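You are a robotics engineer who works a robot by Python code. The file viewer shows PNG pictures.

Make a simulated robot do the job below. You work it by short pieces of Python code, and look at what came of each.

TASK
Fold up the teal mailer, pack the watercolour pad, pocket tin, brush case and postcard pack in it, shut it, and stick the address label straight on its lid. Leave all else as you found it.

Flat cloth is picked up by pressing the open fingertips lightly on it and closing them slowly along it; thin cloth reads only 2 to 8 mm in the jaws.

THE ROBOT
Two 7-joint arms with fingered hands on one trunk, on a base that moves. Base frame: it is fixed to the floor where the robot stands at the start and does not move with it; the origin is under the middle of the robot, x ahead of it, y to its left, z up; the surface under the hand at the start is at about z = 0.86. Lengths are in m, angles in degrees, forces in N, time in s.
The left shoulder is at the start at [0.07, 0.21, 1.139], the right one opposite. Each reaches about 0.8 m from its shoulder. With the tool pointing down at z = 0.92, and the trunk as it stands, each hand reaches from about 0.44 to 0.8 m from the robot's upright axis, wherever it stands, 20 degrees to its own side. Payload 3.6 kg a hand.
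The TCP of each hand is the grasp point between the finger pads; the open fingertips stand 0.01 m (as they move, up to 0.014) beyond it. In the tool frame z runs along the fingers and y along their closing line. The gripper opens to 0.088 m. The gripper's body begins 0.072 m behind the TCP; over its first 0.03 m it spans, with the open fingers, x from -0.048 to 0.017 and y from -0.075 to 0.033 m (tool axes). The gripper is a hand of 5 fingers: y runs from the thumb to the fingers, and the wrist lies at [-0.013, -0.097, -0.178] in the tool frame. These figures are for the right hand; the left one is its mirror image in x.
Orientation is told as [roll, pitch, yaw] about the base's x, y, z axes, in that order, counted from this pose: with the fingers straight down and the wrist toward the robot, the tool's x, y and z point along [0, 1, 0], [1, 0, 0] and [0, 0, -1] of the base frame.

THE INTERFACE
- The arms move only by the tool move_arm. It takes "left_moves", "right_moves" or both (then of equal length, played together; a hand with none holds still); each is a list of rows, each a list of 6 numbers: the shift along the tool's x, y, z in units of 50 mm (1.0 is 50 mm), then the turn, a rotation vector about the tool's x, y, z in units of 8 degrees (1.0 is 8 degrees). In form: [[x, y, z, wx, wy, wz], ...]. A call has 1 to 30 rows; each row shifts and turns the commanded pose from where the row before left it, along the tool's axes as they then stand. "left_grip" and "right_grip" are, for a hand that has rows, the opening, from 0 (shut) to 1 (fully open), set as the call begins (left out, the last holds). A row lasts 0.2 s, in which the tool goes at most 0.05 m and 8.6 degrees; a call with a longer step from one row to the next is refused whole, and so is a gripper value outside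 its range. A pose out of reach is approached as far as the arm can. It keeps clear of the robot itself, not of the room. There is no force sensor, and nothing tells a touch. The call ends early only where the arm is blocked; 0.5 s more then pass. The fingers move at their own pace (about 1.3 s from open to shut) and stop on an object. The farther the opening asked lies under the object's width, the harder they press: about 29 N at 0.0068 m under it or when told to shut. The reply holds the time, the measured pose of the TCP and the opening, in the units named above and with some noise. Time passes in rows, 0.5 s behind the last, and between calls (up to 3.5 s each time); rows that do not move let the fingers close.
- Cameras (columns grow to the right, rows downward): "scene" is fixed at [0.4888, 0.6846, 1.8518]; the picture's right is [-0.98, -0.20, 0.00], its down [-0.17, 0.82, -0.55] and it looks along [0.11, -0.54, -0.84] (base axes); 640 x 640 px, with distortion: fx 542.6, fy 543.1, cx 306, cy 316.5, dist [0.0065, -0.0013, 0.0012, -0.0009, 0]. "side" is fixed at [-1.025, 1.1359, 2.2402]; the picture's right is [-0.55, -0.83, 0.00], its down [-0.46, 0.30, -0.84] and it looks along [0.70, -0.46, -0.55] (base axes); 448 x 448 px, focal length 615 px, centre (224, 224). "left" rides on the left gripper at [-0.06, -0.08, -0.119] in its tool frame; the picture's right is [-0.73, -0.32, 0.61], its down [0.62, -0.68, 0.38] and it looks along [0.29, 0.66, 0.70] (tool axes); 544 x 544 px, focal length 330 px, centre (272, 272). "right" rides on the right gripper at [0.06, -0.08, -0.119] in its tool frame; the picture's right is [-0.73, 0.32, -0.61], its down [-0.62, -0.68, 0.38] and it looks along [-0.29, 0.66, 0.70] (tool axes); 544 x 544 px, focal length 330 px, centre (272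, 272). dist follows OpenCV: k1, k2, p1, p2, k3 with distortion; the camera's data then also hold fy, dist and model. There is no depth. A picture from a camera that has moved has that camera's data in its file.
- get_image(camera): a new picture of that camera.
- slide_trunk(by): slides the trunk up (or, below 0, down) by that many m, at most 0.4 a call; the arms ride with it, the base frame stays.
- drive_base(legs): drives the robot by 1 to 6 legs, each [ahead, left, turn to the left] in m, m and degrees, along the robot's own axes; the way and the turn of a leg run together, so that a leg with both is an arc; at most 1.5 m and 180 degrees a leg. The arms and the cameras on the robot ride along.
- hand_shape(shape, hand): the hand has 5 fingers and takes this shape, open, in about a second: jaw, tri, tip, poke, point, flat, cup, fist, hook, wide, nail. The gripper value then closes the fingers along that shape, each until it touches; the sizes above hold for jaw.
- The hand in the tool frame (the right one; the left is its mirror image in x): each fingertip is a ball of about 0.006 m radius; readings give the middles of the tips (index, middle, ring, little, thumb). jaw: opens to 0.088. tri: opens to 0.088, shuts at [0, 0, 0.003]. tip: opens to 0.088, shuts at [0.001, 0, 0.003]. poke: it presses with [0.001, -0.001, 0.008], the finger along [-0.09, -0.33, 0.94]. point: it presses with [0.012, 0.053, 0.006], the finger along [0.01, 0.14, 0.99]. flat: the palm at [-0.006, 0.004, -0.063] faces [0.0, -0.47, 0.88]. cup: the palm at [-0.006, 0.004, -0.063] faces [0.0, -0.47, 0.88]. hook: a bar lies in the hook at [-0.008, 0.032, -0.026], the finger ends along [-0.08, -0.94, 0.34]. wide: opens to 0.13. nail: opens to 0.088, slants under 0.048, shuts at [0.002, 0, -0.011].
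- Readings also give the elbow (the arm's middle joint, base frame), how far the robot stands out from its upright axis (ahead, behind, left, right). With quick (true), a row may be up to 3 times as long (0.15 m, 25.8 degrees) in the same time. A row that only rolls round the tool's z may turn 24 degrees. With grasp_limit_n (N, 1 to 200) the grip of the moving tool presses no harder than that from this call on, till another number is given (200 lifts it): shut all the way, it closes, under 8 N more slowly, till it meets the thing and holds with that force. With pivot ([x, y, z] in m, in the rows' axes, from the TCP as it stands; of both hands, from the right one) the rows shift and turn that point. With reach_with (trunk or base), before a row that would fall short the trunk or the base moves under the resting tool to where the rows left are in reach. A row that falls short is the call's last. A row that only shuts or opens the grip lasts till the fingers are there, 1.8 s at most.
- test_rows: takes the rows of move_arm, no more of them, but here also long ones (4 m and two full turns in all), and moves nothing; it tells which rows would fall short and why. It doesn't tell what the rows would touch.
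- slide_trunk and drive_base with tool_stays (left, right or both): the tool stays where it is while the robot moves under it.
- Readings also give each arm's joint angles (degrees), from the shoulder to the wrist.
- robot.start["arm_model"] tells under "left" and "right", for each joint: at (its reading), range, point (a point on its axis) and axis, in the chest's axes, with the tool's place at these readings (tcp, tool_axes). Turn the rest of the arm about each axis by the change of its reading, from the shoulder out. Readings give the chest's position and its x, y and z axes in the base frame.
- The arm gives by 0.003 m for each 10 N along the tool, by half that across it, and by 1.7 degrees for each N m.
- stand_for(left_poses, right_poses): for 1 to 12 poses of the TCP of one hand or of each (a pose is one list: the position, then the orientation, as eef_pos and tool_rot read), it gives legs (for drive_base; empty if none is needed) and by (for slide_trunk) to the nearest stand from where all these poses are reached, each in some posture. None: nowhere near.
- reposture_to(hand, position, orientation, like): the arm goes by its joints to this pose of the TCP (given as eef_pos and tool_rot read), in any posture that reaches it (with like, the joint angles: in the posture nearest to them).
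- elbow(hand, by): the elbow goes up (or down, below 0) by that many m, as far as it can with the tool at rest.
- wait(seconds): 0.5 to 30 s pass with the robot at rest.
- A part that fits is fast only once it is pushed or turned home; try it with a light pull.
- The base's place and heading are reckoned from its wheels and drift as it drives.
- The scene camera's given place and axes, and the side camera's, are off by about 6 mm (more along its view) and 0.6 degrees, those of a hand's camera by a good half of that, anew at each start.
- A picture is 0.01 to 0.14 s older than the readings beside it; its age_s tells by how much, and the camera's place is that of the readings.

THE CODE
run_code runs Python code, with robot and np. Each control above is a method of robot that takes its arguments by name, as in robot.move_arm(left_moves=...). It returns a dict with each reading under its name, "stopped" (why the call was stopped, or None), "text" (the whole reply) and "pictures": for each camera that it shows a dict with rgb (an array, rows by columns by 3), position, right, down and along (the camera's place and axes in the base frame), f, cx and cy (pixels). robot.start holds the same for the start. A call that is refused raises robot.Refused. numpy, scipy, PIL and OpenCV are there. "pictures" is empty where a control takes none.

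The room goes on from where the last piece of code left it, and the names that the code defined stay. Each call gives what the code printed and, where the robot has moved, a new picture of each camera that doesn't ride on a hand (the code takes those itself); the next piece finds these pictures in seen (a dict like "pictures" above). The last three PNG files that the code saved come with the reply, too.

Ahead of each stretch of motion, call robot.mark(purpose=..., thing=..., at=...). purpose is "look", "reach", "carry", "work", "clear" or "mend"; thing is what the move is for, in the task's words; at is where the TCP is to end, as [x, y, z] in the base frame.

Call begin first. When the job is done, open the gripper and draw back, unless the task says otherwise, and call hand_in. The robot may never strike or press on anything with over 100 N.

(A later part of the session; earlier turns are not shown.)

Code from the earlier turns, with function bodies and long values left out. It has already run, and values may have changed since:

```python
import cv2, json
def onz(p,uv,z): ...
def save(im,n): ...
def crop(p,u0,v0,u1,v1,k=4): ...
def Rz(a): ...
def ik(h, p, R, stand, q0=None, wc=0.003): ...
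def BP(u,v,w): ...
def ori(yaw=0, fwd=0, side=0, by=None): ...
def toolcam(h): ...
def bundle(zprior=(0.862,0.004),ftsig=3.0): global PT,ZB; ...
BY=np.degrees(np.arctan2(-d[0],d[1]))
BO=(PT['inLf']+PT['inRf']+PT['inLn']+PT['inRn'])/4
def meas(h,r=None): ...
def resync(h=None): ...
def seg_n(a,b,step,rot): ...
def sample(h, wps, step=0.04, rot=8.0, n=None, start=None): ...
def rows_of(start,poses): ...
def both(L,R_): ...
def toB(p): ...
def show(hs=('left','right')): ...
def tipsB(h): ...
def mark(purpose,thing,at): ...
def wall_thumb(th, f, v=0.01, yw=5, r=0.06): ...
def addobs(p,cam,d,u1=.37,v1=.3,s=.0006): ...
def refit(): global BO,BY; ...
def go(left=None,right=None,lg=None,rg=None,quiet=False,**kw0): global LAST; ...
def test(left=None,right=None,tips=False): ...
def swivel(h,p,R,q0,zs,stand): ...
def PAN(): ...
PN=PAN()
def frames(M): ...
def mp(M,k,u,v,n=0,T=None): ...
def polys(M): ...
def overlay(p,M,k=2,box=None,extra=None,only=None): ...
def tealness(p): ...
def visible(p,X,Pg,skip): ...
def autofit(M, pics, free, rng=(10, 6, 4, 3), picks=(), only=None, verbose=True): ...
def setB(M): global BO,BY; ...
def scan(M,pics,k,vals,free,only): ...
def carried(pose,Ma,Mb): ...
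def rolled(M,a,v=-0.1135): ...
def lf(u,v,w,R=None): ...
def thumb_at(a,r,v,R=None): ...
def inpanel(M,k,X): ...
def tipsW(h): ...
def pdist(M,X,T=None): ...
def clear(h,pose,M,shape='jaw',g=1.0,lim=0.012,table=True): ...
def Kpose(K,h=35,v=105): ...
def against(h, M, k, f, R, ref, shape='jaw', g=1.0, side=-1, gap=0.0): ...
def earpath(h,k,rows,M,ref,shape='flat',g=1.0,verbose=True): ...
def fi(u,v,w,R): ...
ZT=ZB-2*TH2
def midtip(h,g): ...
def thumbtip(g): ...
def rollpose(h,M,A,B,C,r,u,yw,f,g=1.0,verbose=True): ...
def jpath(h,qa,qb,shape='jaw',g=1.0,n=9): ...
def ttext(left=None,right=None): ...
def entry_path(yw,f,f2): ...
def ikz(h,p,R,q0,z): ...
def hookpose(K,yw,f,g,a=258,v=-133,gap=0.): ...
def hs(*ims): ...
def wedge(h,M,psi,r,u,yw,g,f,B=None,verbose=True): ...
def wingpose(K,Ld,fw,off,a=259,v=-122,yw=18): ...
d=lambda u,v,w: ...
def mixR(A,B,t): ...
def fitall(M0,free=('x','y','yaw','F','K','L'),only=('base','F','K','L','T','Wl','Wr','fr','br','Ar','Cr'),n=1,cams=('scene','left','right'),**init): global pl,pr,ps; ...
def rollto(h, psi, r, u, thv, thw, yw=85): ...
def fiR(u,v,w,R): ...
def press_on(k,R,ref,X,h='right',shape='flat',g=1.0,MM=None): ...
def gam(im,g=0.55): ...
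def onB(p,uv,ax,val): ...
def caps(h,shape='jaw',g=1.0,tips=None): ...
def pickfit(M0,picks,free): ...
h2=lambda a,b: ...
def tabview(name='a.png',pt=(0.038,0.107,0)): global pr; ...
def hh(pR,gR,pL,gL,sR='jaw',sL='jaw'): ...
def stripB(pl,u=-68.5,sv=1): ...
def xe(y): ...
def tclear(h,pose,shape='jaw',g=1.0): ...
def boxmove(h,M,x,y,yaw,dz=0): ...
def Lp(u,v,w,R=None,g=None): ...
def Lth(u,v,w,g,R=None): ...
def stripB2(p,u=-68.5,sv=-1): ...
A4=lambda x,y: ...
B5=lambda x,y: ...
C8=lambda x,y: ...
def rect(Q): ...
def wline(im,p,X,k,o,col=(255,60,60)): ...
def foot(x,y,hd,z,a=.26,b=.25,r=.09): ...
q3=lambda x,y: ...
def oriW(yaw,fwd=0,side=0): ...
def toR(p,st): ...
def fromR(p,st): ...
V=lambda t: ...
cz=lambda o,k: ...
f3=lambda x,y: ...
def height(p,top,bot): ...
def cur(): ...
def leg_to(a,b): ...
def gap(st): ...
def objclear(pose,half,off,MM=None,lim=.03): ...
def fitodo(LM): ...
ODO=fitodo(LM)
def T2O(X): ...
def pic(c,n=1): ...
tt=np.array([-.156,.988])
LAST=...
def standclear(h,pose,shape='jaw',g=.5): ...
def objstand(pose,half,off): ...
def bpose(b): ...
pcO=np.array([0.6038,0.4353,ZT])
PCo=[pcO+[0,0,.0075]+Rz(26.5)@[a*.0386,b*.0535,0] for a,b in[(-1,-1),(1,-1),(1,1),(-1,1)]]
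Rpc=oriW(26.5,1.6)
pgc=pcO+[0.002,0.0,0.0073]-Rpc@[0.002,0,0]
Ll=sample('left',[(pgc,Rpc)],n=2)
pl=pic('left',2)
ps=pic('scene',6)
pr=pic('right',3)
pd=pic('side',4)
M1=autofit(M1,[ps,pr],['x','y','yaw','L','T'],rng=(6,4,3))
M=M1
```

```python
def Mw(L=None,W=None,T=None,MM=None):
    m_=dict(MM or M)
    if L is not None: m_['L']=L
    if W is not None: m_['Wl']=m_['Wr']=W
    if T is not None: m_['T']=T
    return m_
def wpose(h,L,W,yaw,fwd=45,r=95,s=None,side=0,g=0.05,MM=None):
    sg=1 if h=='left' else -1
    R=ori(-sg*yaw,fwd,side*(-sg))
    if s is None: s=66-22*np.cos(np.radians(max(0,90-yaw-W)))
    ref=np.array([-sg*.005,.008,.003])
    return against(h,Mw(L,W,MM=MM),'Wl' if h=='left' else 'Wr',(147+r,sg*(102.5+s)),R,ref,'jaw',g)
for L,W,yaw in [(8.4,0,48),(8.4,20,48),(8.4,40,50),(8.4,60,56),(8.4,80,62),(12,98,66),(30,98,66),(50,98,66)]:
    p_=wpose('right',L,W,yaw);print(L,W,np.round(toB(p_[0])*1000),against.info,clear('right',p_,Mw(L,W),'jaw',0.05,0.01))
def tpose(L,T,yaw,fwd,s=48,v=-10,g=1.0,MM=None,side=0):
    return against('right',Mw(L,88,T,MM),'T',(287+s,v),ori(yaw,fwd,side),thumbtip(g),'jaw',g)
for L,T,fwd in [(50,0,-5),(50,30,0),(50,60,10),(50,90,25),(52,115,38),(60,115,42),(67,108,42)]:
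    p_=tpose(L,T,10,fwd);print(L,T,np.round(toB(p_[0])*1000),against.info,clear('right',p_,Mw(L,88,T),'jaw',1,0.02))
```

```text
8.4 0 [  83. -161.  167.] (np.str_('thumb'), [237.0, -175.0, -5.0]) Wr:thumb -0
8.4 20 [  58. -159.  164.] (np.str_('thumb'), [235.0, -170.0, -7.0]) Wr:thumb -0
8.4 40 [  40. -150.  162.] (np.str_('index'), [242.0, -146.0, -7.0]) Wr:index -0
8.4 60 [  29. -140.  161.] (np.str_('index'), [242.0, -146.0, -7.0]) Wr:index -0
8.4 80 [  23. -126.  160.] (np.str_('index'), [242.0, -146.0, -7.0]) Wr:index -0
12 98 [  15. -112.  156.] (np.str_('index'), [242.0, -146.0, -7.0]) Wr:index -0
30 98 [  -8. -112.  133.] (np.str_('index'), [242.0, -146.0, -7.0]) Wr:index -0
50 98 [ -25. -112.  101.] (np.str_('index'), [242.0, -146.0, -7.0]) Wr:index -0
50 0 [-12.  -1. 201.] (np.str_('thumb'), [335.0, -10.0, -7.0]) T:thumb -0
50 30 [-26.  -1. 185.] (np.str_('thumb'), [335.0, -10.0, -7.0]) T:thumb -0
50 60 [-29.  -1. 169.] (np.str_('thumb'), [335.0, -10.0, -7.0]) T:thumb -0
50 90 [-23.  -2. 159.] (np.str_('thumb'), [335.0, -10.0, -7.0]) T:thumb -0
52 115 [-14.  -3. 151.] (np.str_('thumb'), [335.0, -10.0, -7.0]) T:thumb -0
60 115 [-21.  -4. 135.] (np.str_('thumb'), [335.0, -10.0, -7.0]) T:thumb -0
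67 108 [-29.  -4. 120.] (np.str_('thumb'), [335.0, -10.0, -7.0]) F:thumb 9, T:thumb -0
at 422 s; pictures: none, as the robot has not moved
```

```python
def stoppose(v=0,w=0.055,yaw=-90,side=-12,fwd=0,g=1.0,gapm=0.0,MM=None):
    MM=MM or Mw(50,88,0)
    return against('left',MM,'K',(72+w*1000,v),ori(yaw,fwd,side),np.zeros(3),'jaw',g,gap=gapm)
for side in(-12,12):
    p_=stoppose(side=side);print(np.round(toB(p_[0])*1000),against.info,clear('left',p_,Mw(35,88,0),'jaw',1,0.03))
POS=[('pc in','left',BP(-.005,-.01,.03),ori(0)),('pc in-40','left',BP(-.005,-.01,.03),ori(-40)),('pc up','left',BP(-.03,.05,.115),ori(0))]
for h in('left','right'):
    for L,W,yaw in [(8.4,0,48),(12,98,66),(50,98,66)]: POS.append(('wing %d %d'%(L,W),h)+wpose(h,L,W,yaw))
POS.append(('stop','left')+stoppose(side=-12,fwd=10))
for L,T,fwd in [(50,0,-5),(50,60,10),(52,115,38),(67,108,42)]: POS.append(('tuck %d'%T,'right')+tpose(L,T,20,fwd))
POS+=[('press','right',BP(-.08,0,.085),ori(20,10)),('labpick','right',np.array([0.583,-0.388,0.938]),oriW(8,55)),('labpre','right',np.array([0.53,-0.395,0.945]),oriW(8,55)),('labput','right',BP(-.047,0,.10),ori(0,55)),('labhold','left',BP(.04,0,.085),ori(-60,10))]
qL=[80,45,-100,100,45,-45,60];qR=[80,40,-100,100,45,-45,60]
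def chk(st,POS,verbose=False):
    o=[]
    for nm,h,p,R in POS:
        best=None
        for q0 in([80,45,-100,100,45,-45,60],[40,30,-50,100,20,-20,0]):
            r=ik(h,p,R,st,q0)
            sc=(r[2] if r[1]<0.002 else -r[1]*1000)
            if best is None or sc>best[0]: best=(sc,r)
        o.append('%s%s:%.0f'%(h[0],nm,best[0]))
        if verbose: print(h,nm,np.round(best[1][0]),round(best[0]),np.round(best[1][3]+[0,0,st[3]],2))
    print(st,' | '.join(o))
for st in [(0.078,-0.031,12.5,1.24),(0.0,0.03,5,1.24),(-0.03,0.05,0,1.24),(-0.03,0.05,0,1.32),(-0.06,0.05,0,1.28),(-0.04,-0.0,8,1.28),(-0.09,0.06,0,1.28)]: chk(st,POS)
```

```text
[86. -0. 54.] (np.str_('index'), [126.0, -49.0, -7.0]) K:index -0, L:index 2, Wl:cam 28
[92. -0. 53.] (np.str_('index'), [149.0, -40.0, -8.0]) K:index -0, L:cam -10, T:cam -5, Wl:cam -16
(0.078, -0.031, 12.5, 1.24) lpc in:15 | lpc in-40:32 | lpc up:16 | lwing 8 0:49 | lwing 12 98:36 | lwing 50 98:36 | rwing 8 0:22 | rwing 12 98:21 | rwing 50 98:20 | lstop:4 | rtuck 0:20 | rtuck 60:14 | rtuck 115:18 | rtuck 108:21 | rpress:7 | rlabpick:36 | rlabpre:7 | rlabput:16 | llabhold:38
(0.0, 0.03, 5, 1.24) lpc in:17 | lpc in-40:33 | lpc up:17 | lwing 8 0:55 | lwing 12 98:42 | lwing 50 98:43 | rwing 8 0:47 | rwing 12 98:44 | rwing 50 98:41 | lstop:-34 | rtuck 0:22 | rtuck 60:18 | rtuck 115:22 | rtuck 108:27 | rpress:12 | rlabpick:58 | rlabpre:49 | rlabput:23 | llabhold:38
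(-0.03, 0.05, 0, 1.24) lpc in:18 | lpc in-40:33 | lpc up:17 | lwing 8 0:57 | lwing 12 98:43 | lwing 50 98:45 | rwing 8 0:61 | rwing 12 98:55 | rwing 50 98:53 | lstop:-45 | rtuck 0:23 | rtuck 60:21 | rtuck 115:24 | rtuck 108:32 | rpress:16 | rlabpick:61 | rlabpre:61 | rlabput:24 | llabhold:38
(-0.03, 0.05, 0, 1.32) lpc in:20 | lpc in-40:38 | lpc up:17 | lwing 8 0:51 | lwing 12 98:38 | lwing 50 98:38 | rwing 8 0:62 | rwing 12 98:48 | rwing 50 98:48 | lstop:-71 | rtuck 0:23 | rtuck 60:20 | rtuck 115:34 | rtuck 108:38 | rpress:16 | rlabpick:47 | rlabpre:50 | rlabput:25 | llabhold:41
(-0.06, 0.05, 0, 1.28) lpc in:21 | lpc in-40:37 | lpc up:19 | lwing 8 0:50 | lwing 12 98:37 | lwing 50 98:38 | rwing 8 0:60 | rwing 12 98:47 | rwing 50 98:48 | lstop:-85 | rtuck 0:24 | rtuck 60:23 | rtuck 115:31 | rtuck 108:37 | rpress:18 | rlabpick:50 | rlabpre:55 | rlabput:25 | llabhold:38
(-0.04, -0.0, 8, 1.28) lpc in:23 | lpc in-40:37 | lpc up:21 | lwing 8 0:40 | lwing 12 98:29 | lwing 50 98:30 | rwing 8 0:59 | rwing 12 98:56 | rwing 50 98:54 | lstop:-94 | rtuck 0:22 | rtuck 60:19 | rtuck 115:27 | rtuck 108:33 | rpress:13 | rlabpick:62 | rlabpre:52 | rlabput:22 | llabhold:35
(-0.09, 0.06, 0, 1.28) lpc in:23 | lpc in-40:38 | lpc up:21 | lwing 8 0:46 | lwing 12 98:34 | lwing 50 98:36 | rwing 8 0:53 | rwing 12 98:40 | rwing 50 98:43 | lstop:-115 | rtuck 0:24 | rtuck 60:25 | rtuck 115:34 | rtuck 108:40 | rpress:22 | rlabpick:32 | rlabpre:53 | rlabput:26 | llabhold:36
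at 422 s; pictures: none, as the robot has not moved
```

```python
def stoppose2(v,w,yaw,fwd,side,g,gapm=0,MM=None):
    MM=MM or Mw(50,88,0)
    ref=np.array([-.005,.006+.043*g,.003])
    return against('left',MM,'K',(72+w,v),ori(yaw,fwd,side),ref,'jaw',g,gap=gapm)
def mind(h,pose,Ms,g,skip=('K',),shape='jaw'):
    N,X,r=caps(h,shape,g);W=X@pose[1].T+pose[0];best=(1,'')
    for m_ in Ms:
        for k,dd in pdist(m_,W).items():
            if k in skip: continue
            dd=dd-r
            if dd.min()<best[0]: best=(dd.min(),k+':'+N[dd.argmin()])
    dz=W[:,2]-r-ZT
    if dz.min()<best[0]: best=(dz.min(),'table')
    return best
Ms=[Mw(35,88,0),Mw(35,88,60),Mw(50,88,0),Mw(67,88,108)]
S2=(-0.02,0.06,0,1.26);res=[]
for g in(0.05,1.0):
  for yaw in(-85,-70,-55,-40):
    for fwd in(0,15,30,45):
      for side in(-10,0,10):
        for v in (45,70):
            p_=stoppose2(v,45,yaw,fwd,side,g);inf=against.info
            if inf[1][1]>85 or inf[1][0]>140: continue
            c=mind('left',p_,Ms,g)
            if c[0]<0.005: continue
            r=ik('left',p_[0],p_[1],S2,[80,45,-100,100,45,-45,60])
            if r[1]<0.002: res.append((round(r[2]),g,yaw,fwd,side,v,str(inf[0]),inf[1][:2],round(c[0]*1000),str(c[1]),np.round(r[0]).tolist()))
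for r in sorted(res,reverse=True)[:25]: print(r)
```

```text
at 422 s; pictures: none, as the robot has not moved
```

```python
for g in(0.05,1.0):
  for yaw in(-85,-60,-35):
    for fwd in(-15,10,35):
      for side in(-12,0):
            p_=stoppose2(65,50,yaw,fwd,side,g);inf=against.info
            c=mind('left',p_,Ms,g,skip=('K','bl','Bl','Cl','Al'))
            r=ik('left',p_[0],p_[1],S2,[80,45,-100,100,45,-45,60])
            print(g,yaw,fwd,side,str(inf[0]),inf[1][:2],round(c[0]*1000),c[1],round(r[1]*1000),round(r[2]),np.round(r[0]))
```

```text
0.05 -85 -15 -12 index [122.0, 65.0] 3 L:thumb 26 5 [ 76.   2. -94.  12. 115. -76. -74.]
0.05 -85 -15 0 indexP [150.0, 41.0] 0 L:indexP 0 15 [ 77.  11. -96.  32. 112. -66. -70.]
0.05 -85 10 -12 index [122.0, 65.0] 2 L:thumb 30 3 [ 70.   9. -76.  12. 124. -78. -90.]
0.05 -85 10 0 thumb [149.0, 103.0] 0 L:thumb 0 12 [ 68.  15. -73.  24. 120. -69. -91.]
0.05 -85 35 -12 index [122.0, 65.0] 2 L:index 55 1 [ 66.  14. -92.  11. -15.  80.  74.]
0.05 -85 35 0 thumb [131.0, 111.0] 2 L:index 23 5 [ 65.  14. -90.  12. -14.  76.  67.]
0.05 -60 -15 -12 thumb [146.0, 86.0] 0 L:thumb 2 11 [ 75.   5. -87.  15. 109. -70. -51.]
0.05 -60 -15 0 thumb [147.0, 84.0] -4 L:cam 0 23 [ 76.  17. -92.  45.  98. -58. -36.]
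0.05 -60 10 -12 thumb [148.0, 102.0] 0 L:thumb 0 22 [ 63.  21. -64.  37. 111. -59. -61.]
0.05 -60 10 0 thumb [153.0, 101.0] 0 L:thumb 0 33 [ 58.  27. -63.  55.  96. -48. -52.]
0.05 -60 35 -12 thumb [132.0, 113.0] 10 L:thumb 0 20 [ 61.  19. -81.  22. -17.  61.  81.]
0.05 -60 35 0 thenar [141.0, 121.0] 8 L:thenar 0 40 [ 55.  28. -69.  45. -30.  41.  81.]
0.05 -35 -15 -12 thumb [146.0, 83.0] 0 L:thumb 0 25 [ 74.  19. -89.  43.  98. -56. -10.]
0.05 -35 -15 0 thumb [147.0, 79.0] 0 L:thumb 0 27 [ 76.  20. -93.  53.  84. -54.  -0.]
0.05 -35 10 -12 thumb [152.0, 96.0] -14 Wl:cam 0 41 [ 54.  28. -60.  61.  82. -40. -17.]
0.05 -35 10 0 thumb [153.0, 90.0] -17 T:cam 0 44 [ 56.  30. -66.  69.  61. -37.   0.]
0.05 -35 35 -12 thenar [153.0, 117.0] 4 L:thenar 0 51 [ 54.  30. -74.  53. -17.  20.  87.]
0.05 -35 35 0 thenar [154.0, 106.0] -19 Wl:cam 0 54 [ 54.  31. -77.  61.  -4.   4.  69.]
1.0 -85 -15 -12 index [123.0, 65.0] 3 L:index 19 2 [ 77.   6. -96.  12. 119. -79. -77.]
1.0 -85 -15 0 index [145.0, 66.0] 0 L:index 0 15 [ 79.  18. -98.  38. 114. -66. -70.]
1.0 -85 10 -12 index [123.0, 65.0] 2 L:index 32 1 [ 70.  13. -79.  12. 128. -80. -93.]
1.0 -85 10 0 index [147.0, 78.0] 0 L:index 1 9 [ 68.  18. -74.  22. 123. -72. -96.]
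1.0 -85 35 -12 index [123.0, 66.0] -12 table 67 0 [ 64.  16. -93.  11. -15.  81.  71.]
1.0 -85 35 0 indexP [150.0, 111.0] -11 table 39 5 [ 63.  17. -96.  12.  -8.  76.  63.]
1.0 -60 -15 -12 index [123.0, 65.0] 1 L:index 0 18 [ 78.  23. -96.  46. 113. -63. -39.]
1.0 -60 -15 0 index [145.0, 66.0] 0 L:index 0 25 [ 78.  29. -95.  61.  97. -56. -30.]
1.0 -60 10 -12 index [146.0, 79.0] 0 L:index 0 24 [ 58.  31. -65.  52. 111. -57. -57.]
1.0 -60 10 0 index [152.0, 79.0] 0 L:index 0 34 [ 54.  36. -62.  66.  96. -47. -50.]
1.0 -60 35 -12 indexP [151.0, 114.0] -12 table 0 17 [ 59.  22. -81.  22. -14.  64.  77.]
1.0 -60 35 0 indexP [153.0, 113.0] -12 table 0 38 [ 52.  31. -69.  46. -26.  43.  76.]
1.0 -35 -15 -12 index [145.0, 69.0] -15 T:cam 0 27 [ 75.  33. -92.  68.  93. -54.   3.]
1.0 -35 -15 0 index [150.0, 66.0] -13 L:thenar 0 27 [ 78.  32. -96.  74.  79. -54.  11.]
1.0 -35 10 -12 index [151.0, 79.0] -3 Wl:indexP 0 43 [ 48.  40. -61.  78.  77. -38.  -8.]
1.0 -35 10 0 index [151.0, 74.0] -13 Wl:palm 0 44 [ 50.  40. -66.  85.  54. -37.  10.]
1.0 -35 35 -12 indexP [155.0, 113.0] -13 table 0 59 [ 48.  36. -71.  62. -14.  18.  82.]
1.0 -35 35 0 thumb [74.0, 118.0] -13 table 0 59 [ 47.  36. -70.  67.  -3.   3.  62.]
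at 422 s; pictures: none, as the robot has not moved
```

```python
def stopR(v,w,yaw,fwd,side,g,gapm=0,MM=None):
    MM=MM or Mw(50,88,0)
    ref=np.array([.005,.006+.043*g,.003])
    return against('right',MM,'K',(72+w,v),ori(yaw,fwd,side),ref,'jaw',g,gap=gapm)
def mind2(h,pose,Ms,g,shape='jaw'):
    N,X,r=caps(h,shape,g);W=X@pose[1].T+pose[0];best=(1,'');Bq=np.array([toB(x) for x in W]);far=np.hypot(Bq[:,0]-.074,Bq[:,2]-.075)>0.028
    for m_ in Ms:
        for k,dd in pdist(m_,W).items():
            if k=='K': continue
            dd=np.where(far|(Bq[:,1]<-.118),dd-r,1)
            if dd.min()<best[0]: best=(dd.min(),k+':'+N[dd.argmin()])
    dz=W[:,2]-r-ZT
    if dz.min()<best[0]: best=(dz.min(),'table')
    return best
def tposeL(L,T,yaw,fwd,s=48,v=-70,g=1.0,MM=None,side=0,gapm=0):
    return against('left',Mw(L,88,T,MM),'T',(287+s,v),ori(yaw,fwd,side),thumbtip(g),'jaw',g,gap=gapm)
S2=(0.0,0.01,3,1.27)
for g in(0.05,0.6,1.0):
  for yaw in(80,65,50):
    for fwd in(-10,5,20):
      for side in(12,0):
            p_=stopR(-72,55,yaw,fwd,side,g);inf=against.info
            c=mind2('right',p_,Ms,g)
            r=ik('right',p_[0],p_[1],S2,[80,45,-100,100,45,-45,60])
            if r[1]<.002 and c[0]>0.002: print(g,yaw,fwd,side,str(inf[0]),inf[1][:2],round(c[0]*1000),c[1],round(r[2]),np.round(r[0]),hh(p_,g,tposeL(52,115,-15,38),1),hh(p_,g,tposeL(50,0,-15,-5),1))
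```

```text
0.05 80 -10 0 thumb [150.0, -94.0] 9 L:thumb 22 [ 74.   6. -90.  39. 103. -59. -53.] cam-index 16 cam-index 12
0.05 80 5 0 thumb [148.0, -102.0] 13 Wr:thenar 26 [ 66.  13. -75.  45. 104. -55. -63.] palm-index 42 wrist-index 37
0.05 80 20 0 thumb [147.0, -114.0] 3 Ar:thumb 25 [ 57.  14. -58.  42. 109. -56. -79.] palm-index 56 palm-index 58
0.05 65 -10 12 thumb [149.0, -95.0] 14 Wr:thumb 18 [ 73.   1. -86.  25. 107. -63. -44.] cam-index 14 cam-index -2
0.05 65 5 12 thumb [147.0, -103.0] 15 Wr:thenar 26 [ 65.  12. -72.  40. 105. -55. -49.] cam-index 37 cam-index 35
0.05 65 5 0 thumb [148.0, -101.0] 8 Wr:thenar 35 [ 63.  18. -74.  57.  89. -46. -37.] cam-index 30 wrist-index 27
0.05 65 20 12 thumb [146.0, -114.0] 3 Ar:thumb 27 [ 55.  13. -54.  42. 106. -54. -64.] palm-index 67 palm-index 66
0.05 65 20 0 thumb [151.0, -114.0] 3 Ar:thumb 38 [ 50.  18. -54.  57.  92. -43. -56.] palm-index 53 palm-index 54
0.05 50 -10 12 thumb [149.0, -94.0] 11 L:cam 26 [ 71.   9. -85.  42.  97. -55. -18.] cam-index 2 cam-index -16
0.05 50 5 12 thumb [151.0, -102.0] 10 Wr:thenar 36 [ 61.  17. -71.  55.  89. -45. -23.] cam-index 18 cam-index 21
0.05 50 20 12 thumb [149.0, -113.0] 3 Ar:thumb 40 [ 49.  17. -52.  57.  89. -40. -40.] cam-index 50 cam-index 57
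0.05 50 20 0 thumb [154.0, -111.0] 7 Wr:thenar 44 [ 50.  21. -61.  66.  71. -30. -22.] wrist-index 42 wrist-index 40
0.6 80 -10 0 index [148.0, -68.0] 13 Ar:thumb 23 [ 75.  12. -91.  47. 103. -58. -51.] palm-index 35 palm-index 27
0.6 80 5 12 index [128.0, -72.0] 15 Ar:thumb 11 [ 69.   4. -77.  19. 118. -70. -75.] palm-index 64 palm-index 62
0.6 80 5 0 index [148.0, -74.0] 11 L:indexP 27 [ 65.  18. -76.  50. 105. -54. -62.] palm-index 48 palm-index 47
0.6 80 20 0 index [147.0, -79.0] 9 L:indexP 25 [ 55.  18. -58.  47. 109. -56. -79.] palm-index 63 palm-index 67
0.6 65 -10 12 index [128.0, -72.0] 10 Br:thumb 21 [ 73.  12. -90.  43. 107. -60. -36.] cam-index 32 cam-index 21
0.6 65 -10 0 index [143.0, -69.0] 9 Br:thumb 28 [ 73.  17. -90.  60.  90. -53. -25.] cam-indexP 19 wrist-index 13
0.6 65 5 12 index [128.0, -72.0] 12 Ar:thumb 28 [ 63.  19. -73.  52. 104. -53. -44.] palm-index 53 palm-index 51
0.6 65 5 0 index [148.0, -74.0] 9 L:indexP 36 [ 61.  24. -74.  66.  87. -45. -33.] palm-index 35 palm-index 36
0.6 65 20 12 index [147.0, -80.0] 8 Ar:thumb 29 [ 51.  19. -54.  52. 105. -52. -61.] palm-index 66 palm-index 69
0.6 65 20 0 index [147.0, -79.0] 4 Wr:indexP 39 [ 46.  23. -54.  66.  90. -42. -52.] palm-index 54 palm-index 59
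0.6 50 -10 12 index [128.0, -72.0] 3 Br:thumb 28 [ 72.  19. -88.  58.  94. -53. -10.] cam-index 13 cam-index 13
0.6 50 5 12 index [128.0, -72.0] 4 Ar:thumb 37 [ 59.  26. -72.  69.  85. -44. -15.] palm-index 39 palm-index 40
0.6 50 5 0 index [148.0, -73.0] 4 Ar:thumb 39 [ 59.  27. -75.  77.  64. -42.  -0.] palm-index 21 wrist-index 24
1.0 80 -10 12 index [128.0, -72.0] 16 L:indexP 10 [ 75.   3. -93.  22. 118. -71. -63.] thenar-index 57 cam-index 50
1.0 80 -10 0 index [150.0, -75.0] 13 L:indexP 23 [ 75.  16. -92.  50. 104. -58. -51.] palm-index 40 palm-index 33
1.0 80 5 12 index [128.0, -72.0] 15 L:indexP 12 [ 69.   9. -79.  26. 120. -69. -73.] palm-index 69 palm-index 68
1.0 80 5 0 index [148.0, -81.0] 11 L:indexP 27 [ 64.  20. -76.  52. 106. -54. -63.] palm-index 55 palm-index 56
1.0 80 20 0 index [149.0, -89.0] 15 Wr:indexP 32 [ 63.  22. -83.  46. -44.  49.  93.] palm-index 72 palm-index 77
1.0 65 -10 12 index [128.0, -72.0] 13 L:indexP 22 [ 74.  17. -91.  50. 107. -59. -34.] thenar-index 44 cam-index 38
1.0 65 -10 0 index [150.0, -75.0] 11 L:indexP 28 [ 74.  21. -91.  63.  90. -53. -24.] palm-index 27 palm-index 20
1.0 65 5 12 index [148.0, -82.0] 11 Wr:indexP 28 [ 62.  23. -74.  56. 104. -53. -44.] palm-index 58 palm-index 58
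1.0 65 5 0 index [148.0, -80.0] 6 L:indexP 36 [ 60.  27. -74.  69.  87. -45. -34.] palm-index 44 palm-index 45
1.0 65 20 12 index [149.0, -90.0] 11 Wr:indexP 39 [ 62.  26. -84.  53. -42.  42. 108.] palm-index 74 palm-index 79
1.0 65 20 0 index [149.0, -88.0] 11 Wr:indexP 54 [ 64.  31. -91.  67. -49.  24. 113.] palm-index 64 palm-index 70
1.0 50 -10 12 index [144.0, -76.0] 12 L:indexP 29 [ 72.  23. -89.  64.  93. -52.  -7.] cam-indexP 25 palm-index 26
1.0 50 -10 0 index [150.0, -74.0] 7 Wr:thenar 30 [ 74.  23. -92.  72.  77. -51.   3.] cam-indexP 11 palm-index 6
1.0 50 5 12 index [148.0, -82.0] 7 L:indexP 38 [ 58.  28. -72.  71.  85. -43. -15.] palm-index 46 palm-index 48
1.0 50 5 0 index [148.0, -79.0] 3 L:indexP 39 [ 58.  29. -75.  80.  64. -42.  -0.] palm-index 30 palm-index 35
1.0 50 20 12 index [149.0, -89.0] 8 Wr:indexP 42 [  71.   32. -105.   71.  -28.   14.  114.] palm-index 65 palm-index 71
at 422 s; pictures: none, as the robot has not moved
```

```python
POS=[('pc in','left',BP(-.005,-.01,.03),ori(0)),('pc up','left',BP(-.03,.05,.115),ori(0))]
for h in('left','right'):
    for L,W,yaw in [(8.4,0,48),(12,98,66),(50,98,66)]: POS.append(('wing %d %d'%(L,W),h)+wpose(h,L,W,yaw))
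POS.append(('stop','right')+stopR(-72,55,65,5,12,0.6))
for L,T,fwd in [(50,0,-5),(50,60,10),(52,115,38),(67,108,42)]: POS.append(('tuck %d'%T,'left')+tposeL(L,T,-15,fwd))
POS+=[('press','left',BP(-.08,-.03,.085),ori(-15,10)),('labpick','right',np.array([0.583,-0.388,0.938]),oriW(8,55)),('labpre','right',np.array([0.53,-0.395,0.945]),oriW(8,55)),('labput','right',BP(-.047,0,.10),ori(0,55)),('labhold','left',BP(.04,0,.085),ori(-60,10))]
for st in [(0.0,0.01,3,1.27),(0.0,0.01,3,1.22),(-0.01,0.03,0,1.25),(-0.02,0.02,3,1.25),(0.0,0.0,8,1.25),(0.02,0.03,0,1.25)]: chk(st,POS)
print([round(gap(s),3) for s in [(0.0,0.01,3),(-0.01,0.03,0),cur()]])
```

```text
(0.0, 0.01, 3, 1.27) lpc in:18 | lpc up:16 | lwing 8 0:51 | lwing 12 98:38 | lwing 50 98:38 | rwing 8 0:52 | rwing 12 98:49 | rwing 50 98:47 | rstop:28 | ltuck 0:22 | ltuck 60:17 | ltuck 115:27 | ltuck 108:28 | lpress:11 | rlabpick:63 | rlabpre:52 | rlabput:21 | llabhold:39
(0.0, 0.01, 3, 1.22) lpc in:17 | lpc up:17 | lwing 8 0:53 | lwing 12 98:40 | lwing 50 98:41 | rwing 8 0:47 | rwing 12 98:44 | rwing 50 98:40 | rstop:27 | ltuck 0:22 | ltuck 60:19 | ltuck 115:19 | ltuck 108:22 | lpress:12 | rlabpick:54 | rlabpre:44 | rlabput:20 | llabhold:37
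(-0.01, 0.03, 0, 1.25) lpc in:17 | lpc up:16 | lwing 8 0:55 | lwing 12 98:42 | lwing 50 98:43 | rwing 8 0:55 | rwing 12 98:52 | rwing 50 98:49 | rstop:24 | ltuck 0:22 | ltuck 60:18 | ltuck 115:23 | ltuck 108:27 | lpress:11 | rlabpick:64 | rlabpre:56 | rlabput:22 | llabhold:39
(-0.02, 0.02, 3, 1.25) lpc in:19 | lpc up:18 | lwing 8 0:51 | lwing 12 98:38 | lwing 50 98:39 | rwing 8 0:55 | rwing 12 98:52 | rwing 50 98:49 | rstop:25 | ltuck 0:22 | ltuck 60:19 | ltuck 115:24 | ltuck 108:30 | lpress:14 | rlabpick:64 | rlabpre:54 | rlabput:22 | llabhold:37
(0.0, 0.0, 8, 1.25) lpc in:19 | lpc up:18 | lwing 8 0:48 | lwing 12 98:35 | lwing 50 98:37 | rwing 8 0:45 | rwing 12 98:42 | rwing 50 98:40 | rstop:30 | ltuck 0:23 | ltuck 60:20 | ltuck 115:25 | ltuck 108:28 | lpress:14 | rlabpick:54 | rlabpre:46 | rlabput:21 | llabhold:37
(0.02, 0.03, 0, 1.25) lpc in:15 | lpc up:14 | lwing 8 0:54 | lwing 12 98:45 | lwing 50 98:45 | rwing 8 0:47 | rwing 12 98:44 | rwing 50 98:42 | rstop:28 | ltuck 0:21 | ltuck 60:16 | ltuck 115:20 | ltuck 108:22 | lpress:7 | rlabpick:60 | rlabpre:51 | rlabput:22 | llabhold:40
[np.float64(0.144), np.float64(0.145), np.float64(0.077)]
at 422 s; pictures: none, as the robot has not moved
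```

```python
mark('carry','postcard pack',BP(-.004,-.01,.03))
Ll=sample('left',[(pgc+[0,0,0.012],Rpc,0.008),(pgc+[-0.012,-0.004,0.05],Rpc,0.025),(pgc+[-0.045,-0.02,0.095],oriW(22,1.6))])
if test(Ll,None): go(Ll,None)
pl=pic('left',2);pr=pic('right',2);save(crop(pl,0,0,544,544,2),'a.png')
print(np.round((tipsW('left')-meas('left')[0])@meas('left')[1]*1000,1))
```

```text
left B [ 41.2 312.9 100.3] err mm [-0.3  4.1 -0.2] deg [-0.4  0.2 -0. ] w 0.0725 q [96, 63, -115, 101, 51, -48, 68]
t 423.4 chest [0.0775, -0.0306, 1.2389] stopped None
[[ -5.2  44.6   4.7]
 [ 10.3  44.1   3.7]
 [ 22.3  45.   -0. ]
 [ 35.9  39.9 -11.7]
 [  1.2 -40.8   2.1]]
at 423 s; pictures: scene, side, a.png
```

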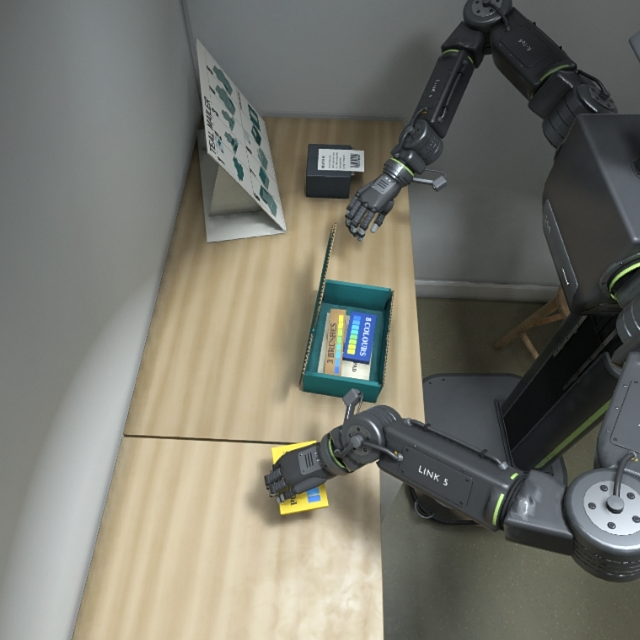

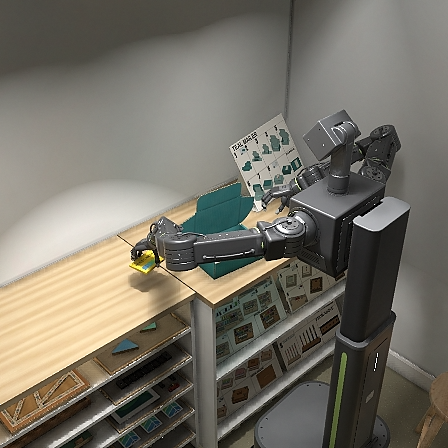

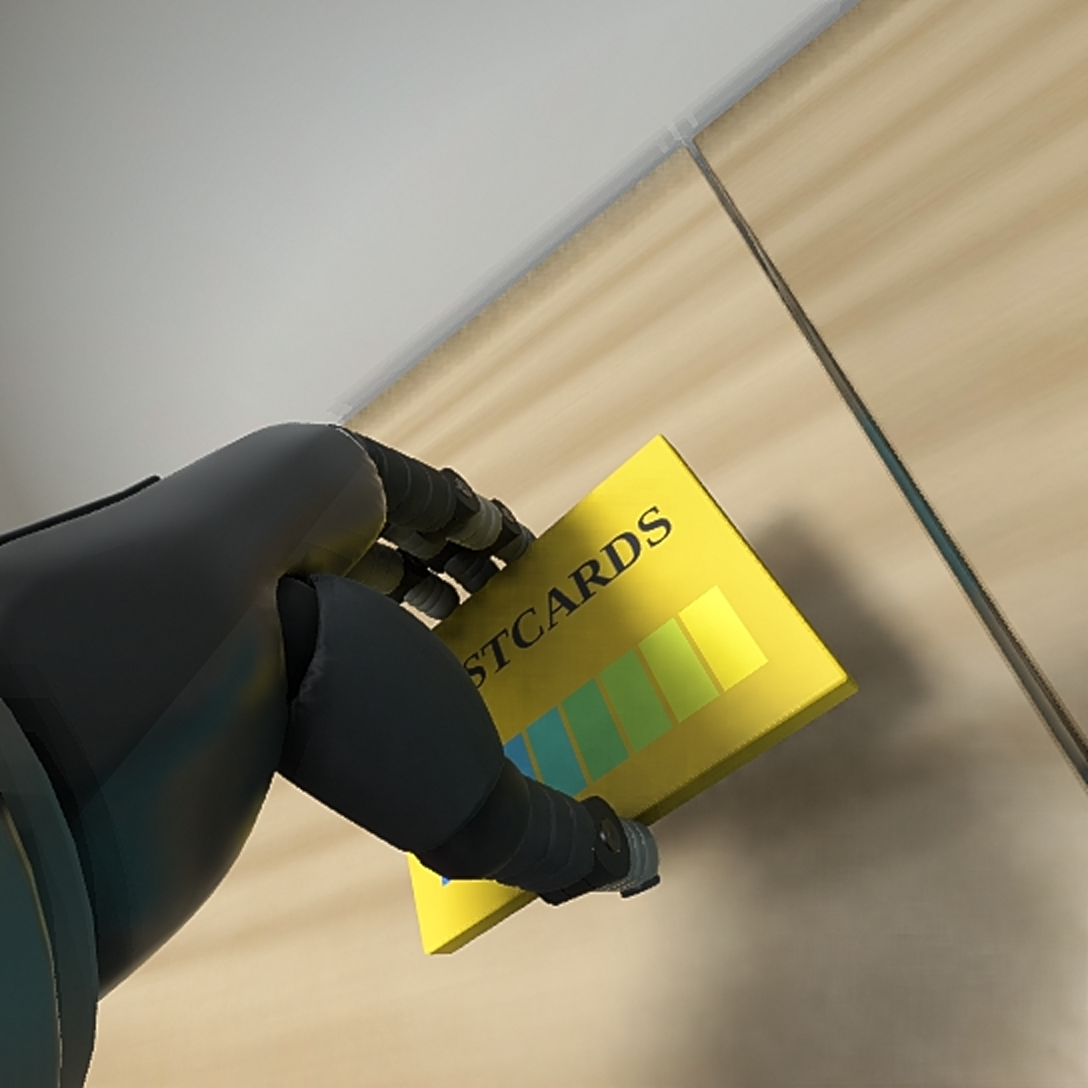

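```python
S2=(-0.01,0.01,4.0)
lg_,at=leg_to(cur(),S2);print(lg_,[round(gap(at(s)),3) for s in(0,.5,1)])
mark('carry','postcard pack',BP(-.004,-.01,.03))
LAST=robot.drive_base(legs=[lg_],tool_stays='right');print(LAST['text'][:200],LAST['stopped'],cur())
resync();show()
stand=tuple(cur())+(LAST['chest position'][2],)
ps=pic('scene',4);pr=pic('right',3);pl=pic('left',2)
save(overlay(ps,M,5,(270,210,430,420)),'a.png');save(overlay(pr,M,2),'b.png')
print(ODO)
```

```text
[-0.08112413477633927, 0.05363373885692526, -8.5] [np.float64(0.077), np.float64(0.124), np.float64(0.155)]
time_s: 426.4
left_eef_pos: [0.5306, 0.3834, 0.9631]
left_tool_rot: [-0.3, -1.3, 13.6]
left_width: 0.0723
left_shape: wide
left_fingertips: [[-0.0052, 0.0446, 0.0047], [0.0093, 0.0434, 0.0031], [0.023 None (-0.0153, 0.0099, 3.9)
left B [  9.8 279.3  99.4] err mm [0. 0. 0.] deg [0. 0. 0.] w 0.0723 q [96, 63, -115, 101, 51, -48, 68]
right B [  -1.8 -193.1  143. ] err mm [0. 0. 0.] deg [0. 0. 0.] w 0.0351 q [114, 51, -139, 110, 32, 0, 63]
t 426.4 chest [-0.0119, 0.0126, 1.2382] stopped None
[ 2.21481190e-03 -2.54184992e-04 -4.85312711e-01]
at 426 s; pictures: scene, side, a.png, b.png
```

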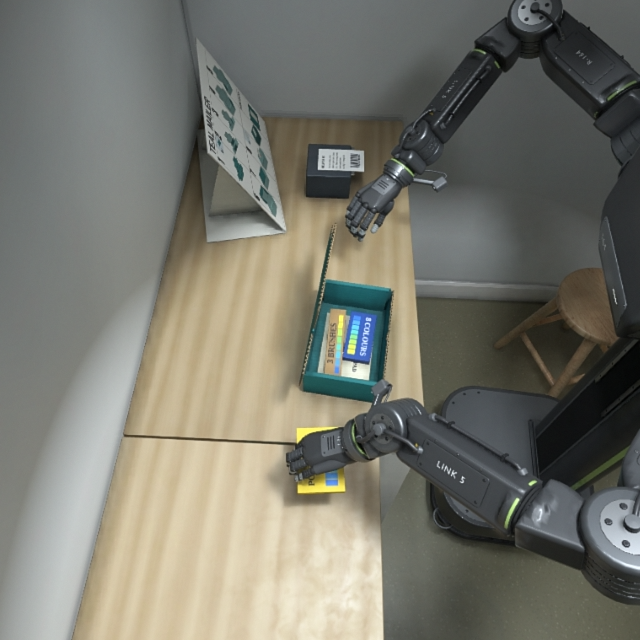

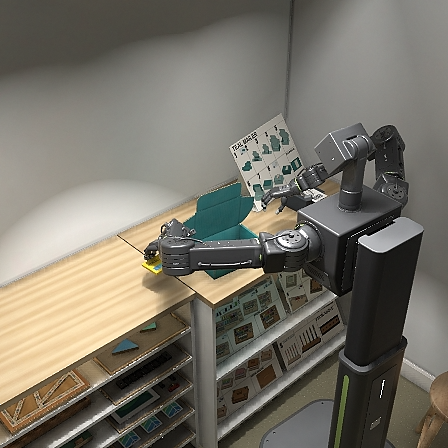

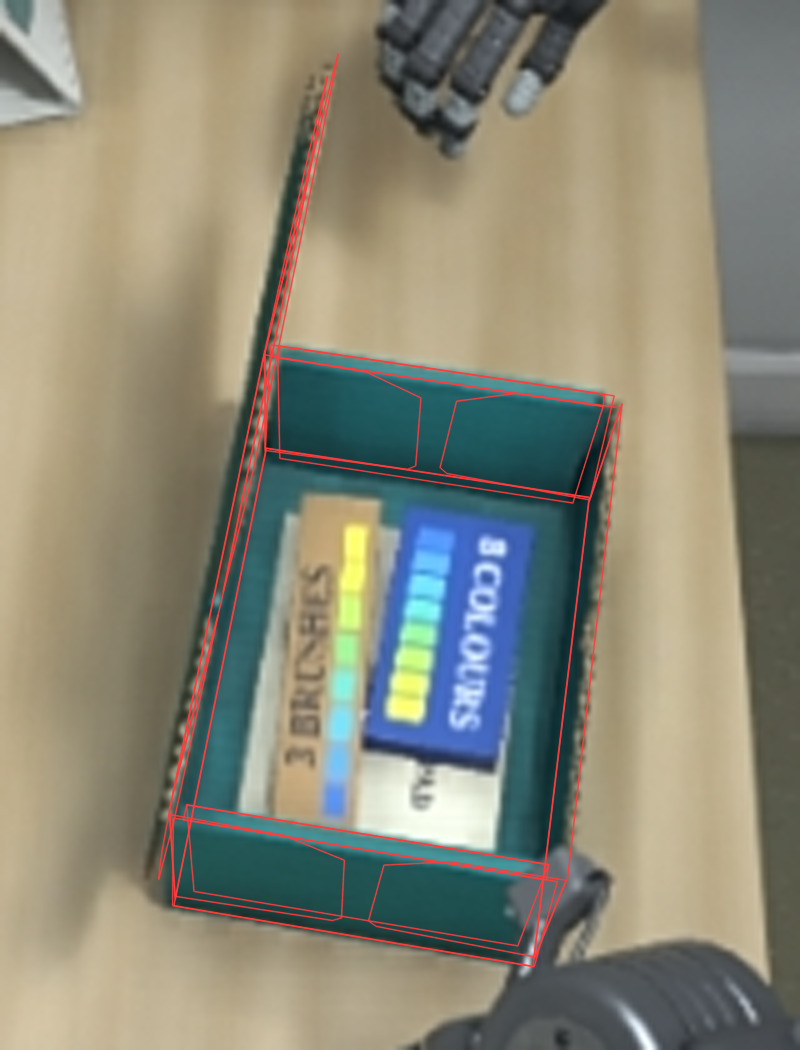

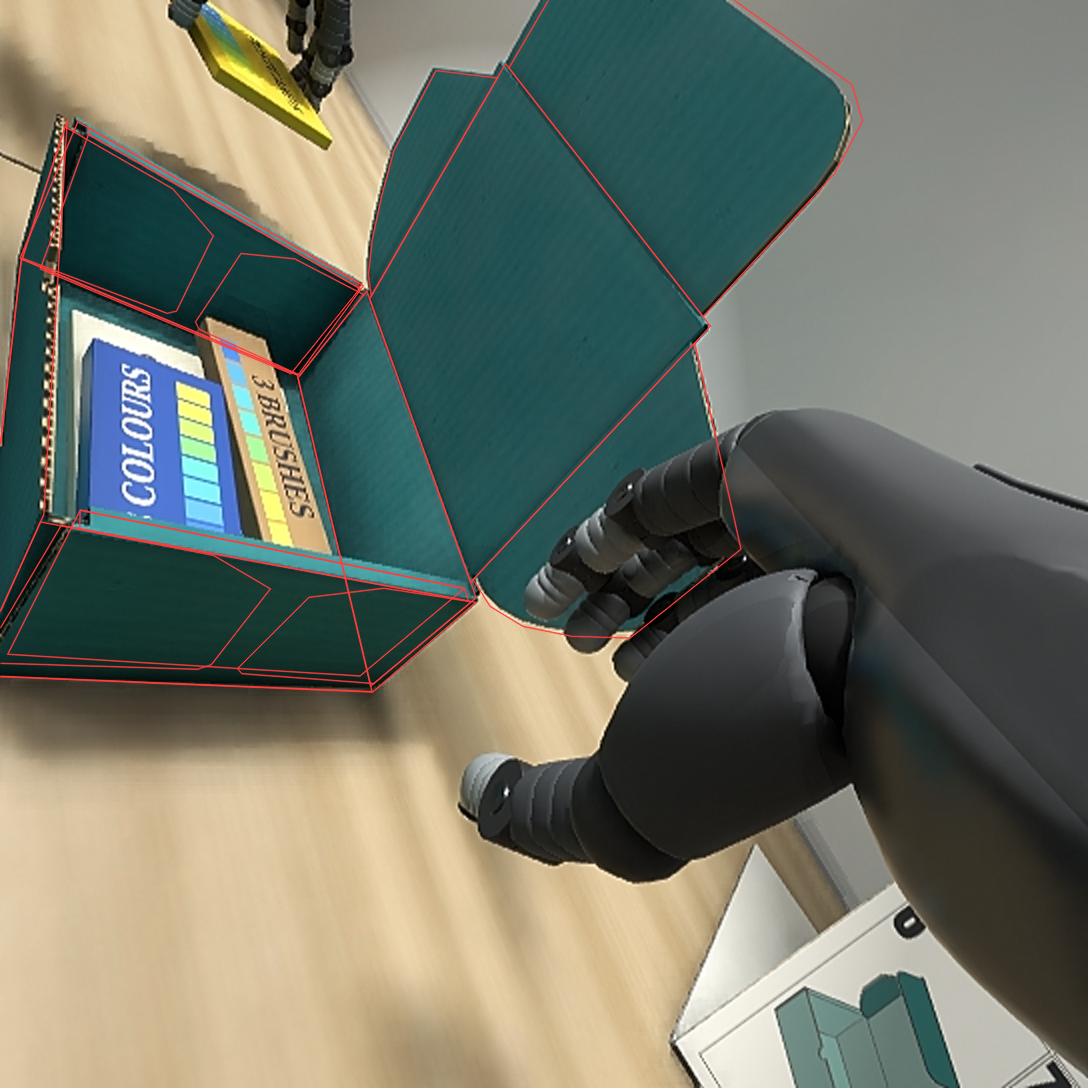

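```python
print('stool foot',onz(ps,(555,393),0))
Mr=autofit(M,[pr],['x','y','yaw'],rng=(4,3,3))
Ms_=autofit(M,[ps],['x','y','yaw'],rng=(4,3,3))
save(overlay(pr,Mr,2),'a.png')
# contents
for nm,uv,w in [('tin',(347.5,354),21.5),('tin',(369,361),21.5),('tin',(376,314.5),21.5),('tin',(351,311),21.5),('br',(330,308.5),22),('br',(345.5,309),22)]: print(nm,np.round(onB(ps,uv,2,w)))
```

```text
stool foot [-0.24401856 -0.36743513  0.        ]
{'x': np.float64(0.5246), 'y': np.float64(0.1055), 'yaw': np.float64(1.4)} n {'base': 15, 'F': 35, 'K': 16, 'L': 2, 'T': 8, 'Wl': 11, 'bl': 6, 'fl': 15, 'Al': 23, 'Bl': 19, 'Cl': 28, 'Wr': 11, 'Ar': 25, 'Br': 4, 'Cr': 4} med 0.63
{'x': np.float64(0.5251), 'y': np.float64(0.1034), 'yaw': np.float64(1.4)} n {'base': 42, 'F': 28, 'K': 14, 'L': 15, 'T': 7, 'Wl': 16, 'bl': 3, 'Al': 29, 'Bl': 4, 'Cl': 4, 'Wr': 4, 'br': 2, 'fr': 9, 'Ar': 18, 'Br': 19, 'Cr': 32} med 1.26
tin [-2. 28. 21.]
tin [-46.  36.  21.]
tin [-48. -79.  21.]
tin [  6. -78.  21.]
br [ 51. -76.  22.]
br [ 18. -81.  22.]
at 426 s; pictures: a.png
```

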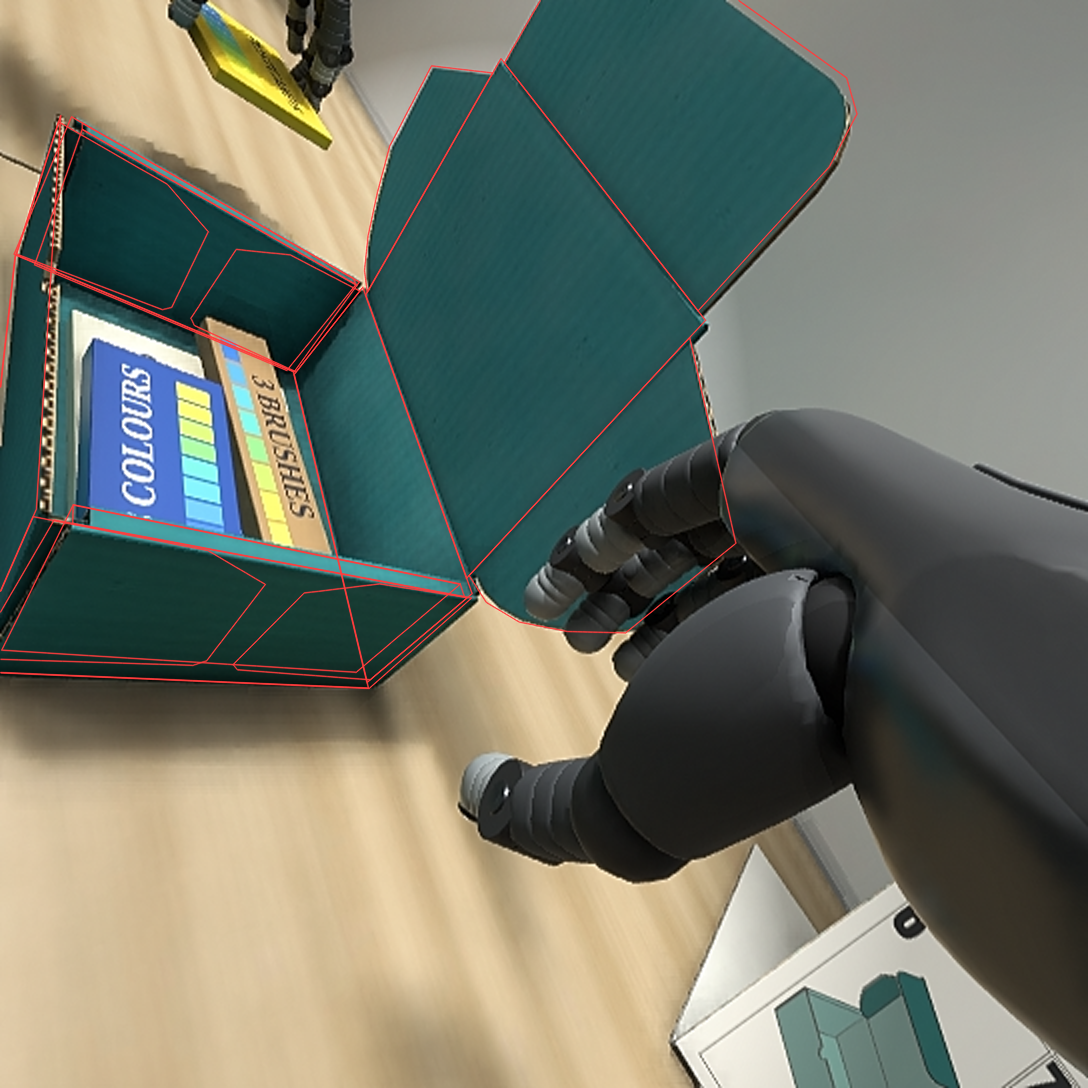

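```python
ODO=ODO+np.array([-0.0007,0.0015,0]);M['x']=0.5249;M['y']=0.1051;M['yaw']=1.4;setB(M)
PN['T']=PN['T'][:3]+([(287,-97.5),(287,97.5),(336,97.5),(349,92),(354,79),(354,-79),(349,-92),(336,-97.5)],) if isinstance(PN['T'],tuple) else PN['T']
Rin=ori(0,1.6);ppc=BP(-0.005,-0.013,0.0305)
Ll=sample('left',[(BP(-0.022,0.205,0.116),ori(6,1.6)),(BP(-0.028,0.07,0.116),ori(0,1.6)),(BP(-0.018,-0.002,0.102),Rin),(BP(-0.007,-0.013,0.07),Rin,0.03),(ppc+[0,0,0.012],Rin,0.022)])
wR0=wpose('right',8.4,0,48);stR=(wR0[0]+d(0.012,-0.012,0),wR0[1])
Rr=sample('right',[(BP(0.025,-0.205,0.152),ori(50,30)),(BP(0.075,-0.205,0.165),ori(48,42)),stR],n=len(Ll)-3)
for b in Ll: print(np.round(toB(b[0])*1000),clear('left',b,M,'jaw',0.87,0.015),'|',objclear(b,np.array([.054,.039,.004]),np.array([.002,.002,.003]),lim=0.02))
print([clear('right',b,M,'jaw',0.2,0.015) for b in Rr],[round(standclear('right',b,'jaw',0.2)) if False else '' for b in Rr][:1])
print(test(Ll+[(ppc,Rin)],Rr))
```

```text
[ -4. 244. 107.]  | 
[-20. 209. 115.]  | 
[-24. 171. 116.]  | 
[-25. 132. 116.]  | 
[-27.  93. 116.]  | 
[-26.  55. 113.]  | 
[-21.  17. 106.]  | 
[-13.  -7.  89.] F:thumb 15 | 
[ -7. -13.  64.]  | 
[ -5. -13.  42.]  | 
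['', '', '', '', '', '', ''] ['']
True
at 426 s; pictures: scene, side
```

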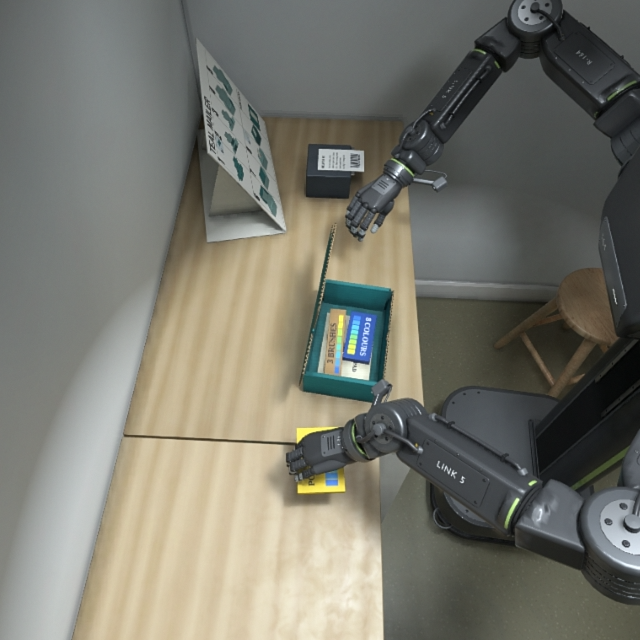

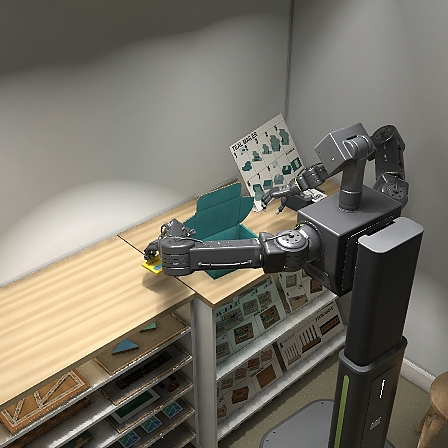

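```python
mark('carry','postcard pack',ppc)
go(Ll,None)
ps=pic('scene',2);pr=pic('right',2);pl=pic('left',2)
save(crop(pr,0,0,400,400,2),'a.png');save(crop(pl,0,0,544,544,2),'b.png');print(np.round(tipsB('left')*1000,1))
```

```text
left B [ -4.9 -13.9  43. ] err mm [ 0.1 -0.9  0.5] deg [-0.1 -0.1 -0.1] w 0.0722 q [84, 26, -111, 101, 36, -64, 94]
t 429.6 chest [-0.0107, 0.0101, 1.2402] stopped None
[[ 39.8 -19.2  39.7]
 [ 38.5  -4.7  41.2]
 [ 38.9   9.3  43.8]
 [ 34.7  22.   55.8]
 [-46.3 -14.2  39.6]]
at 430 s; pictures: scene, side, a.png, b.png
```

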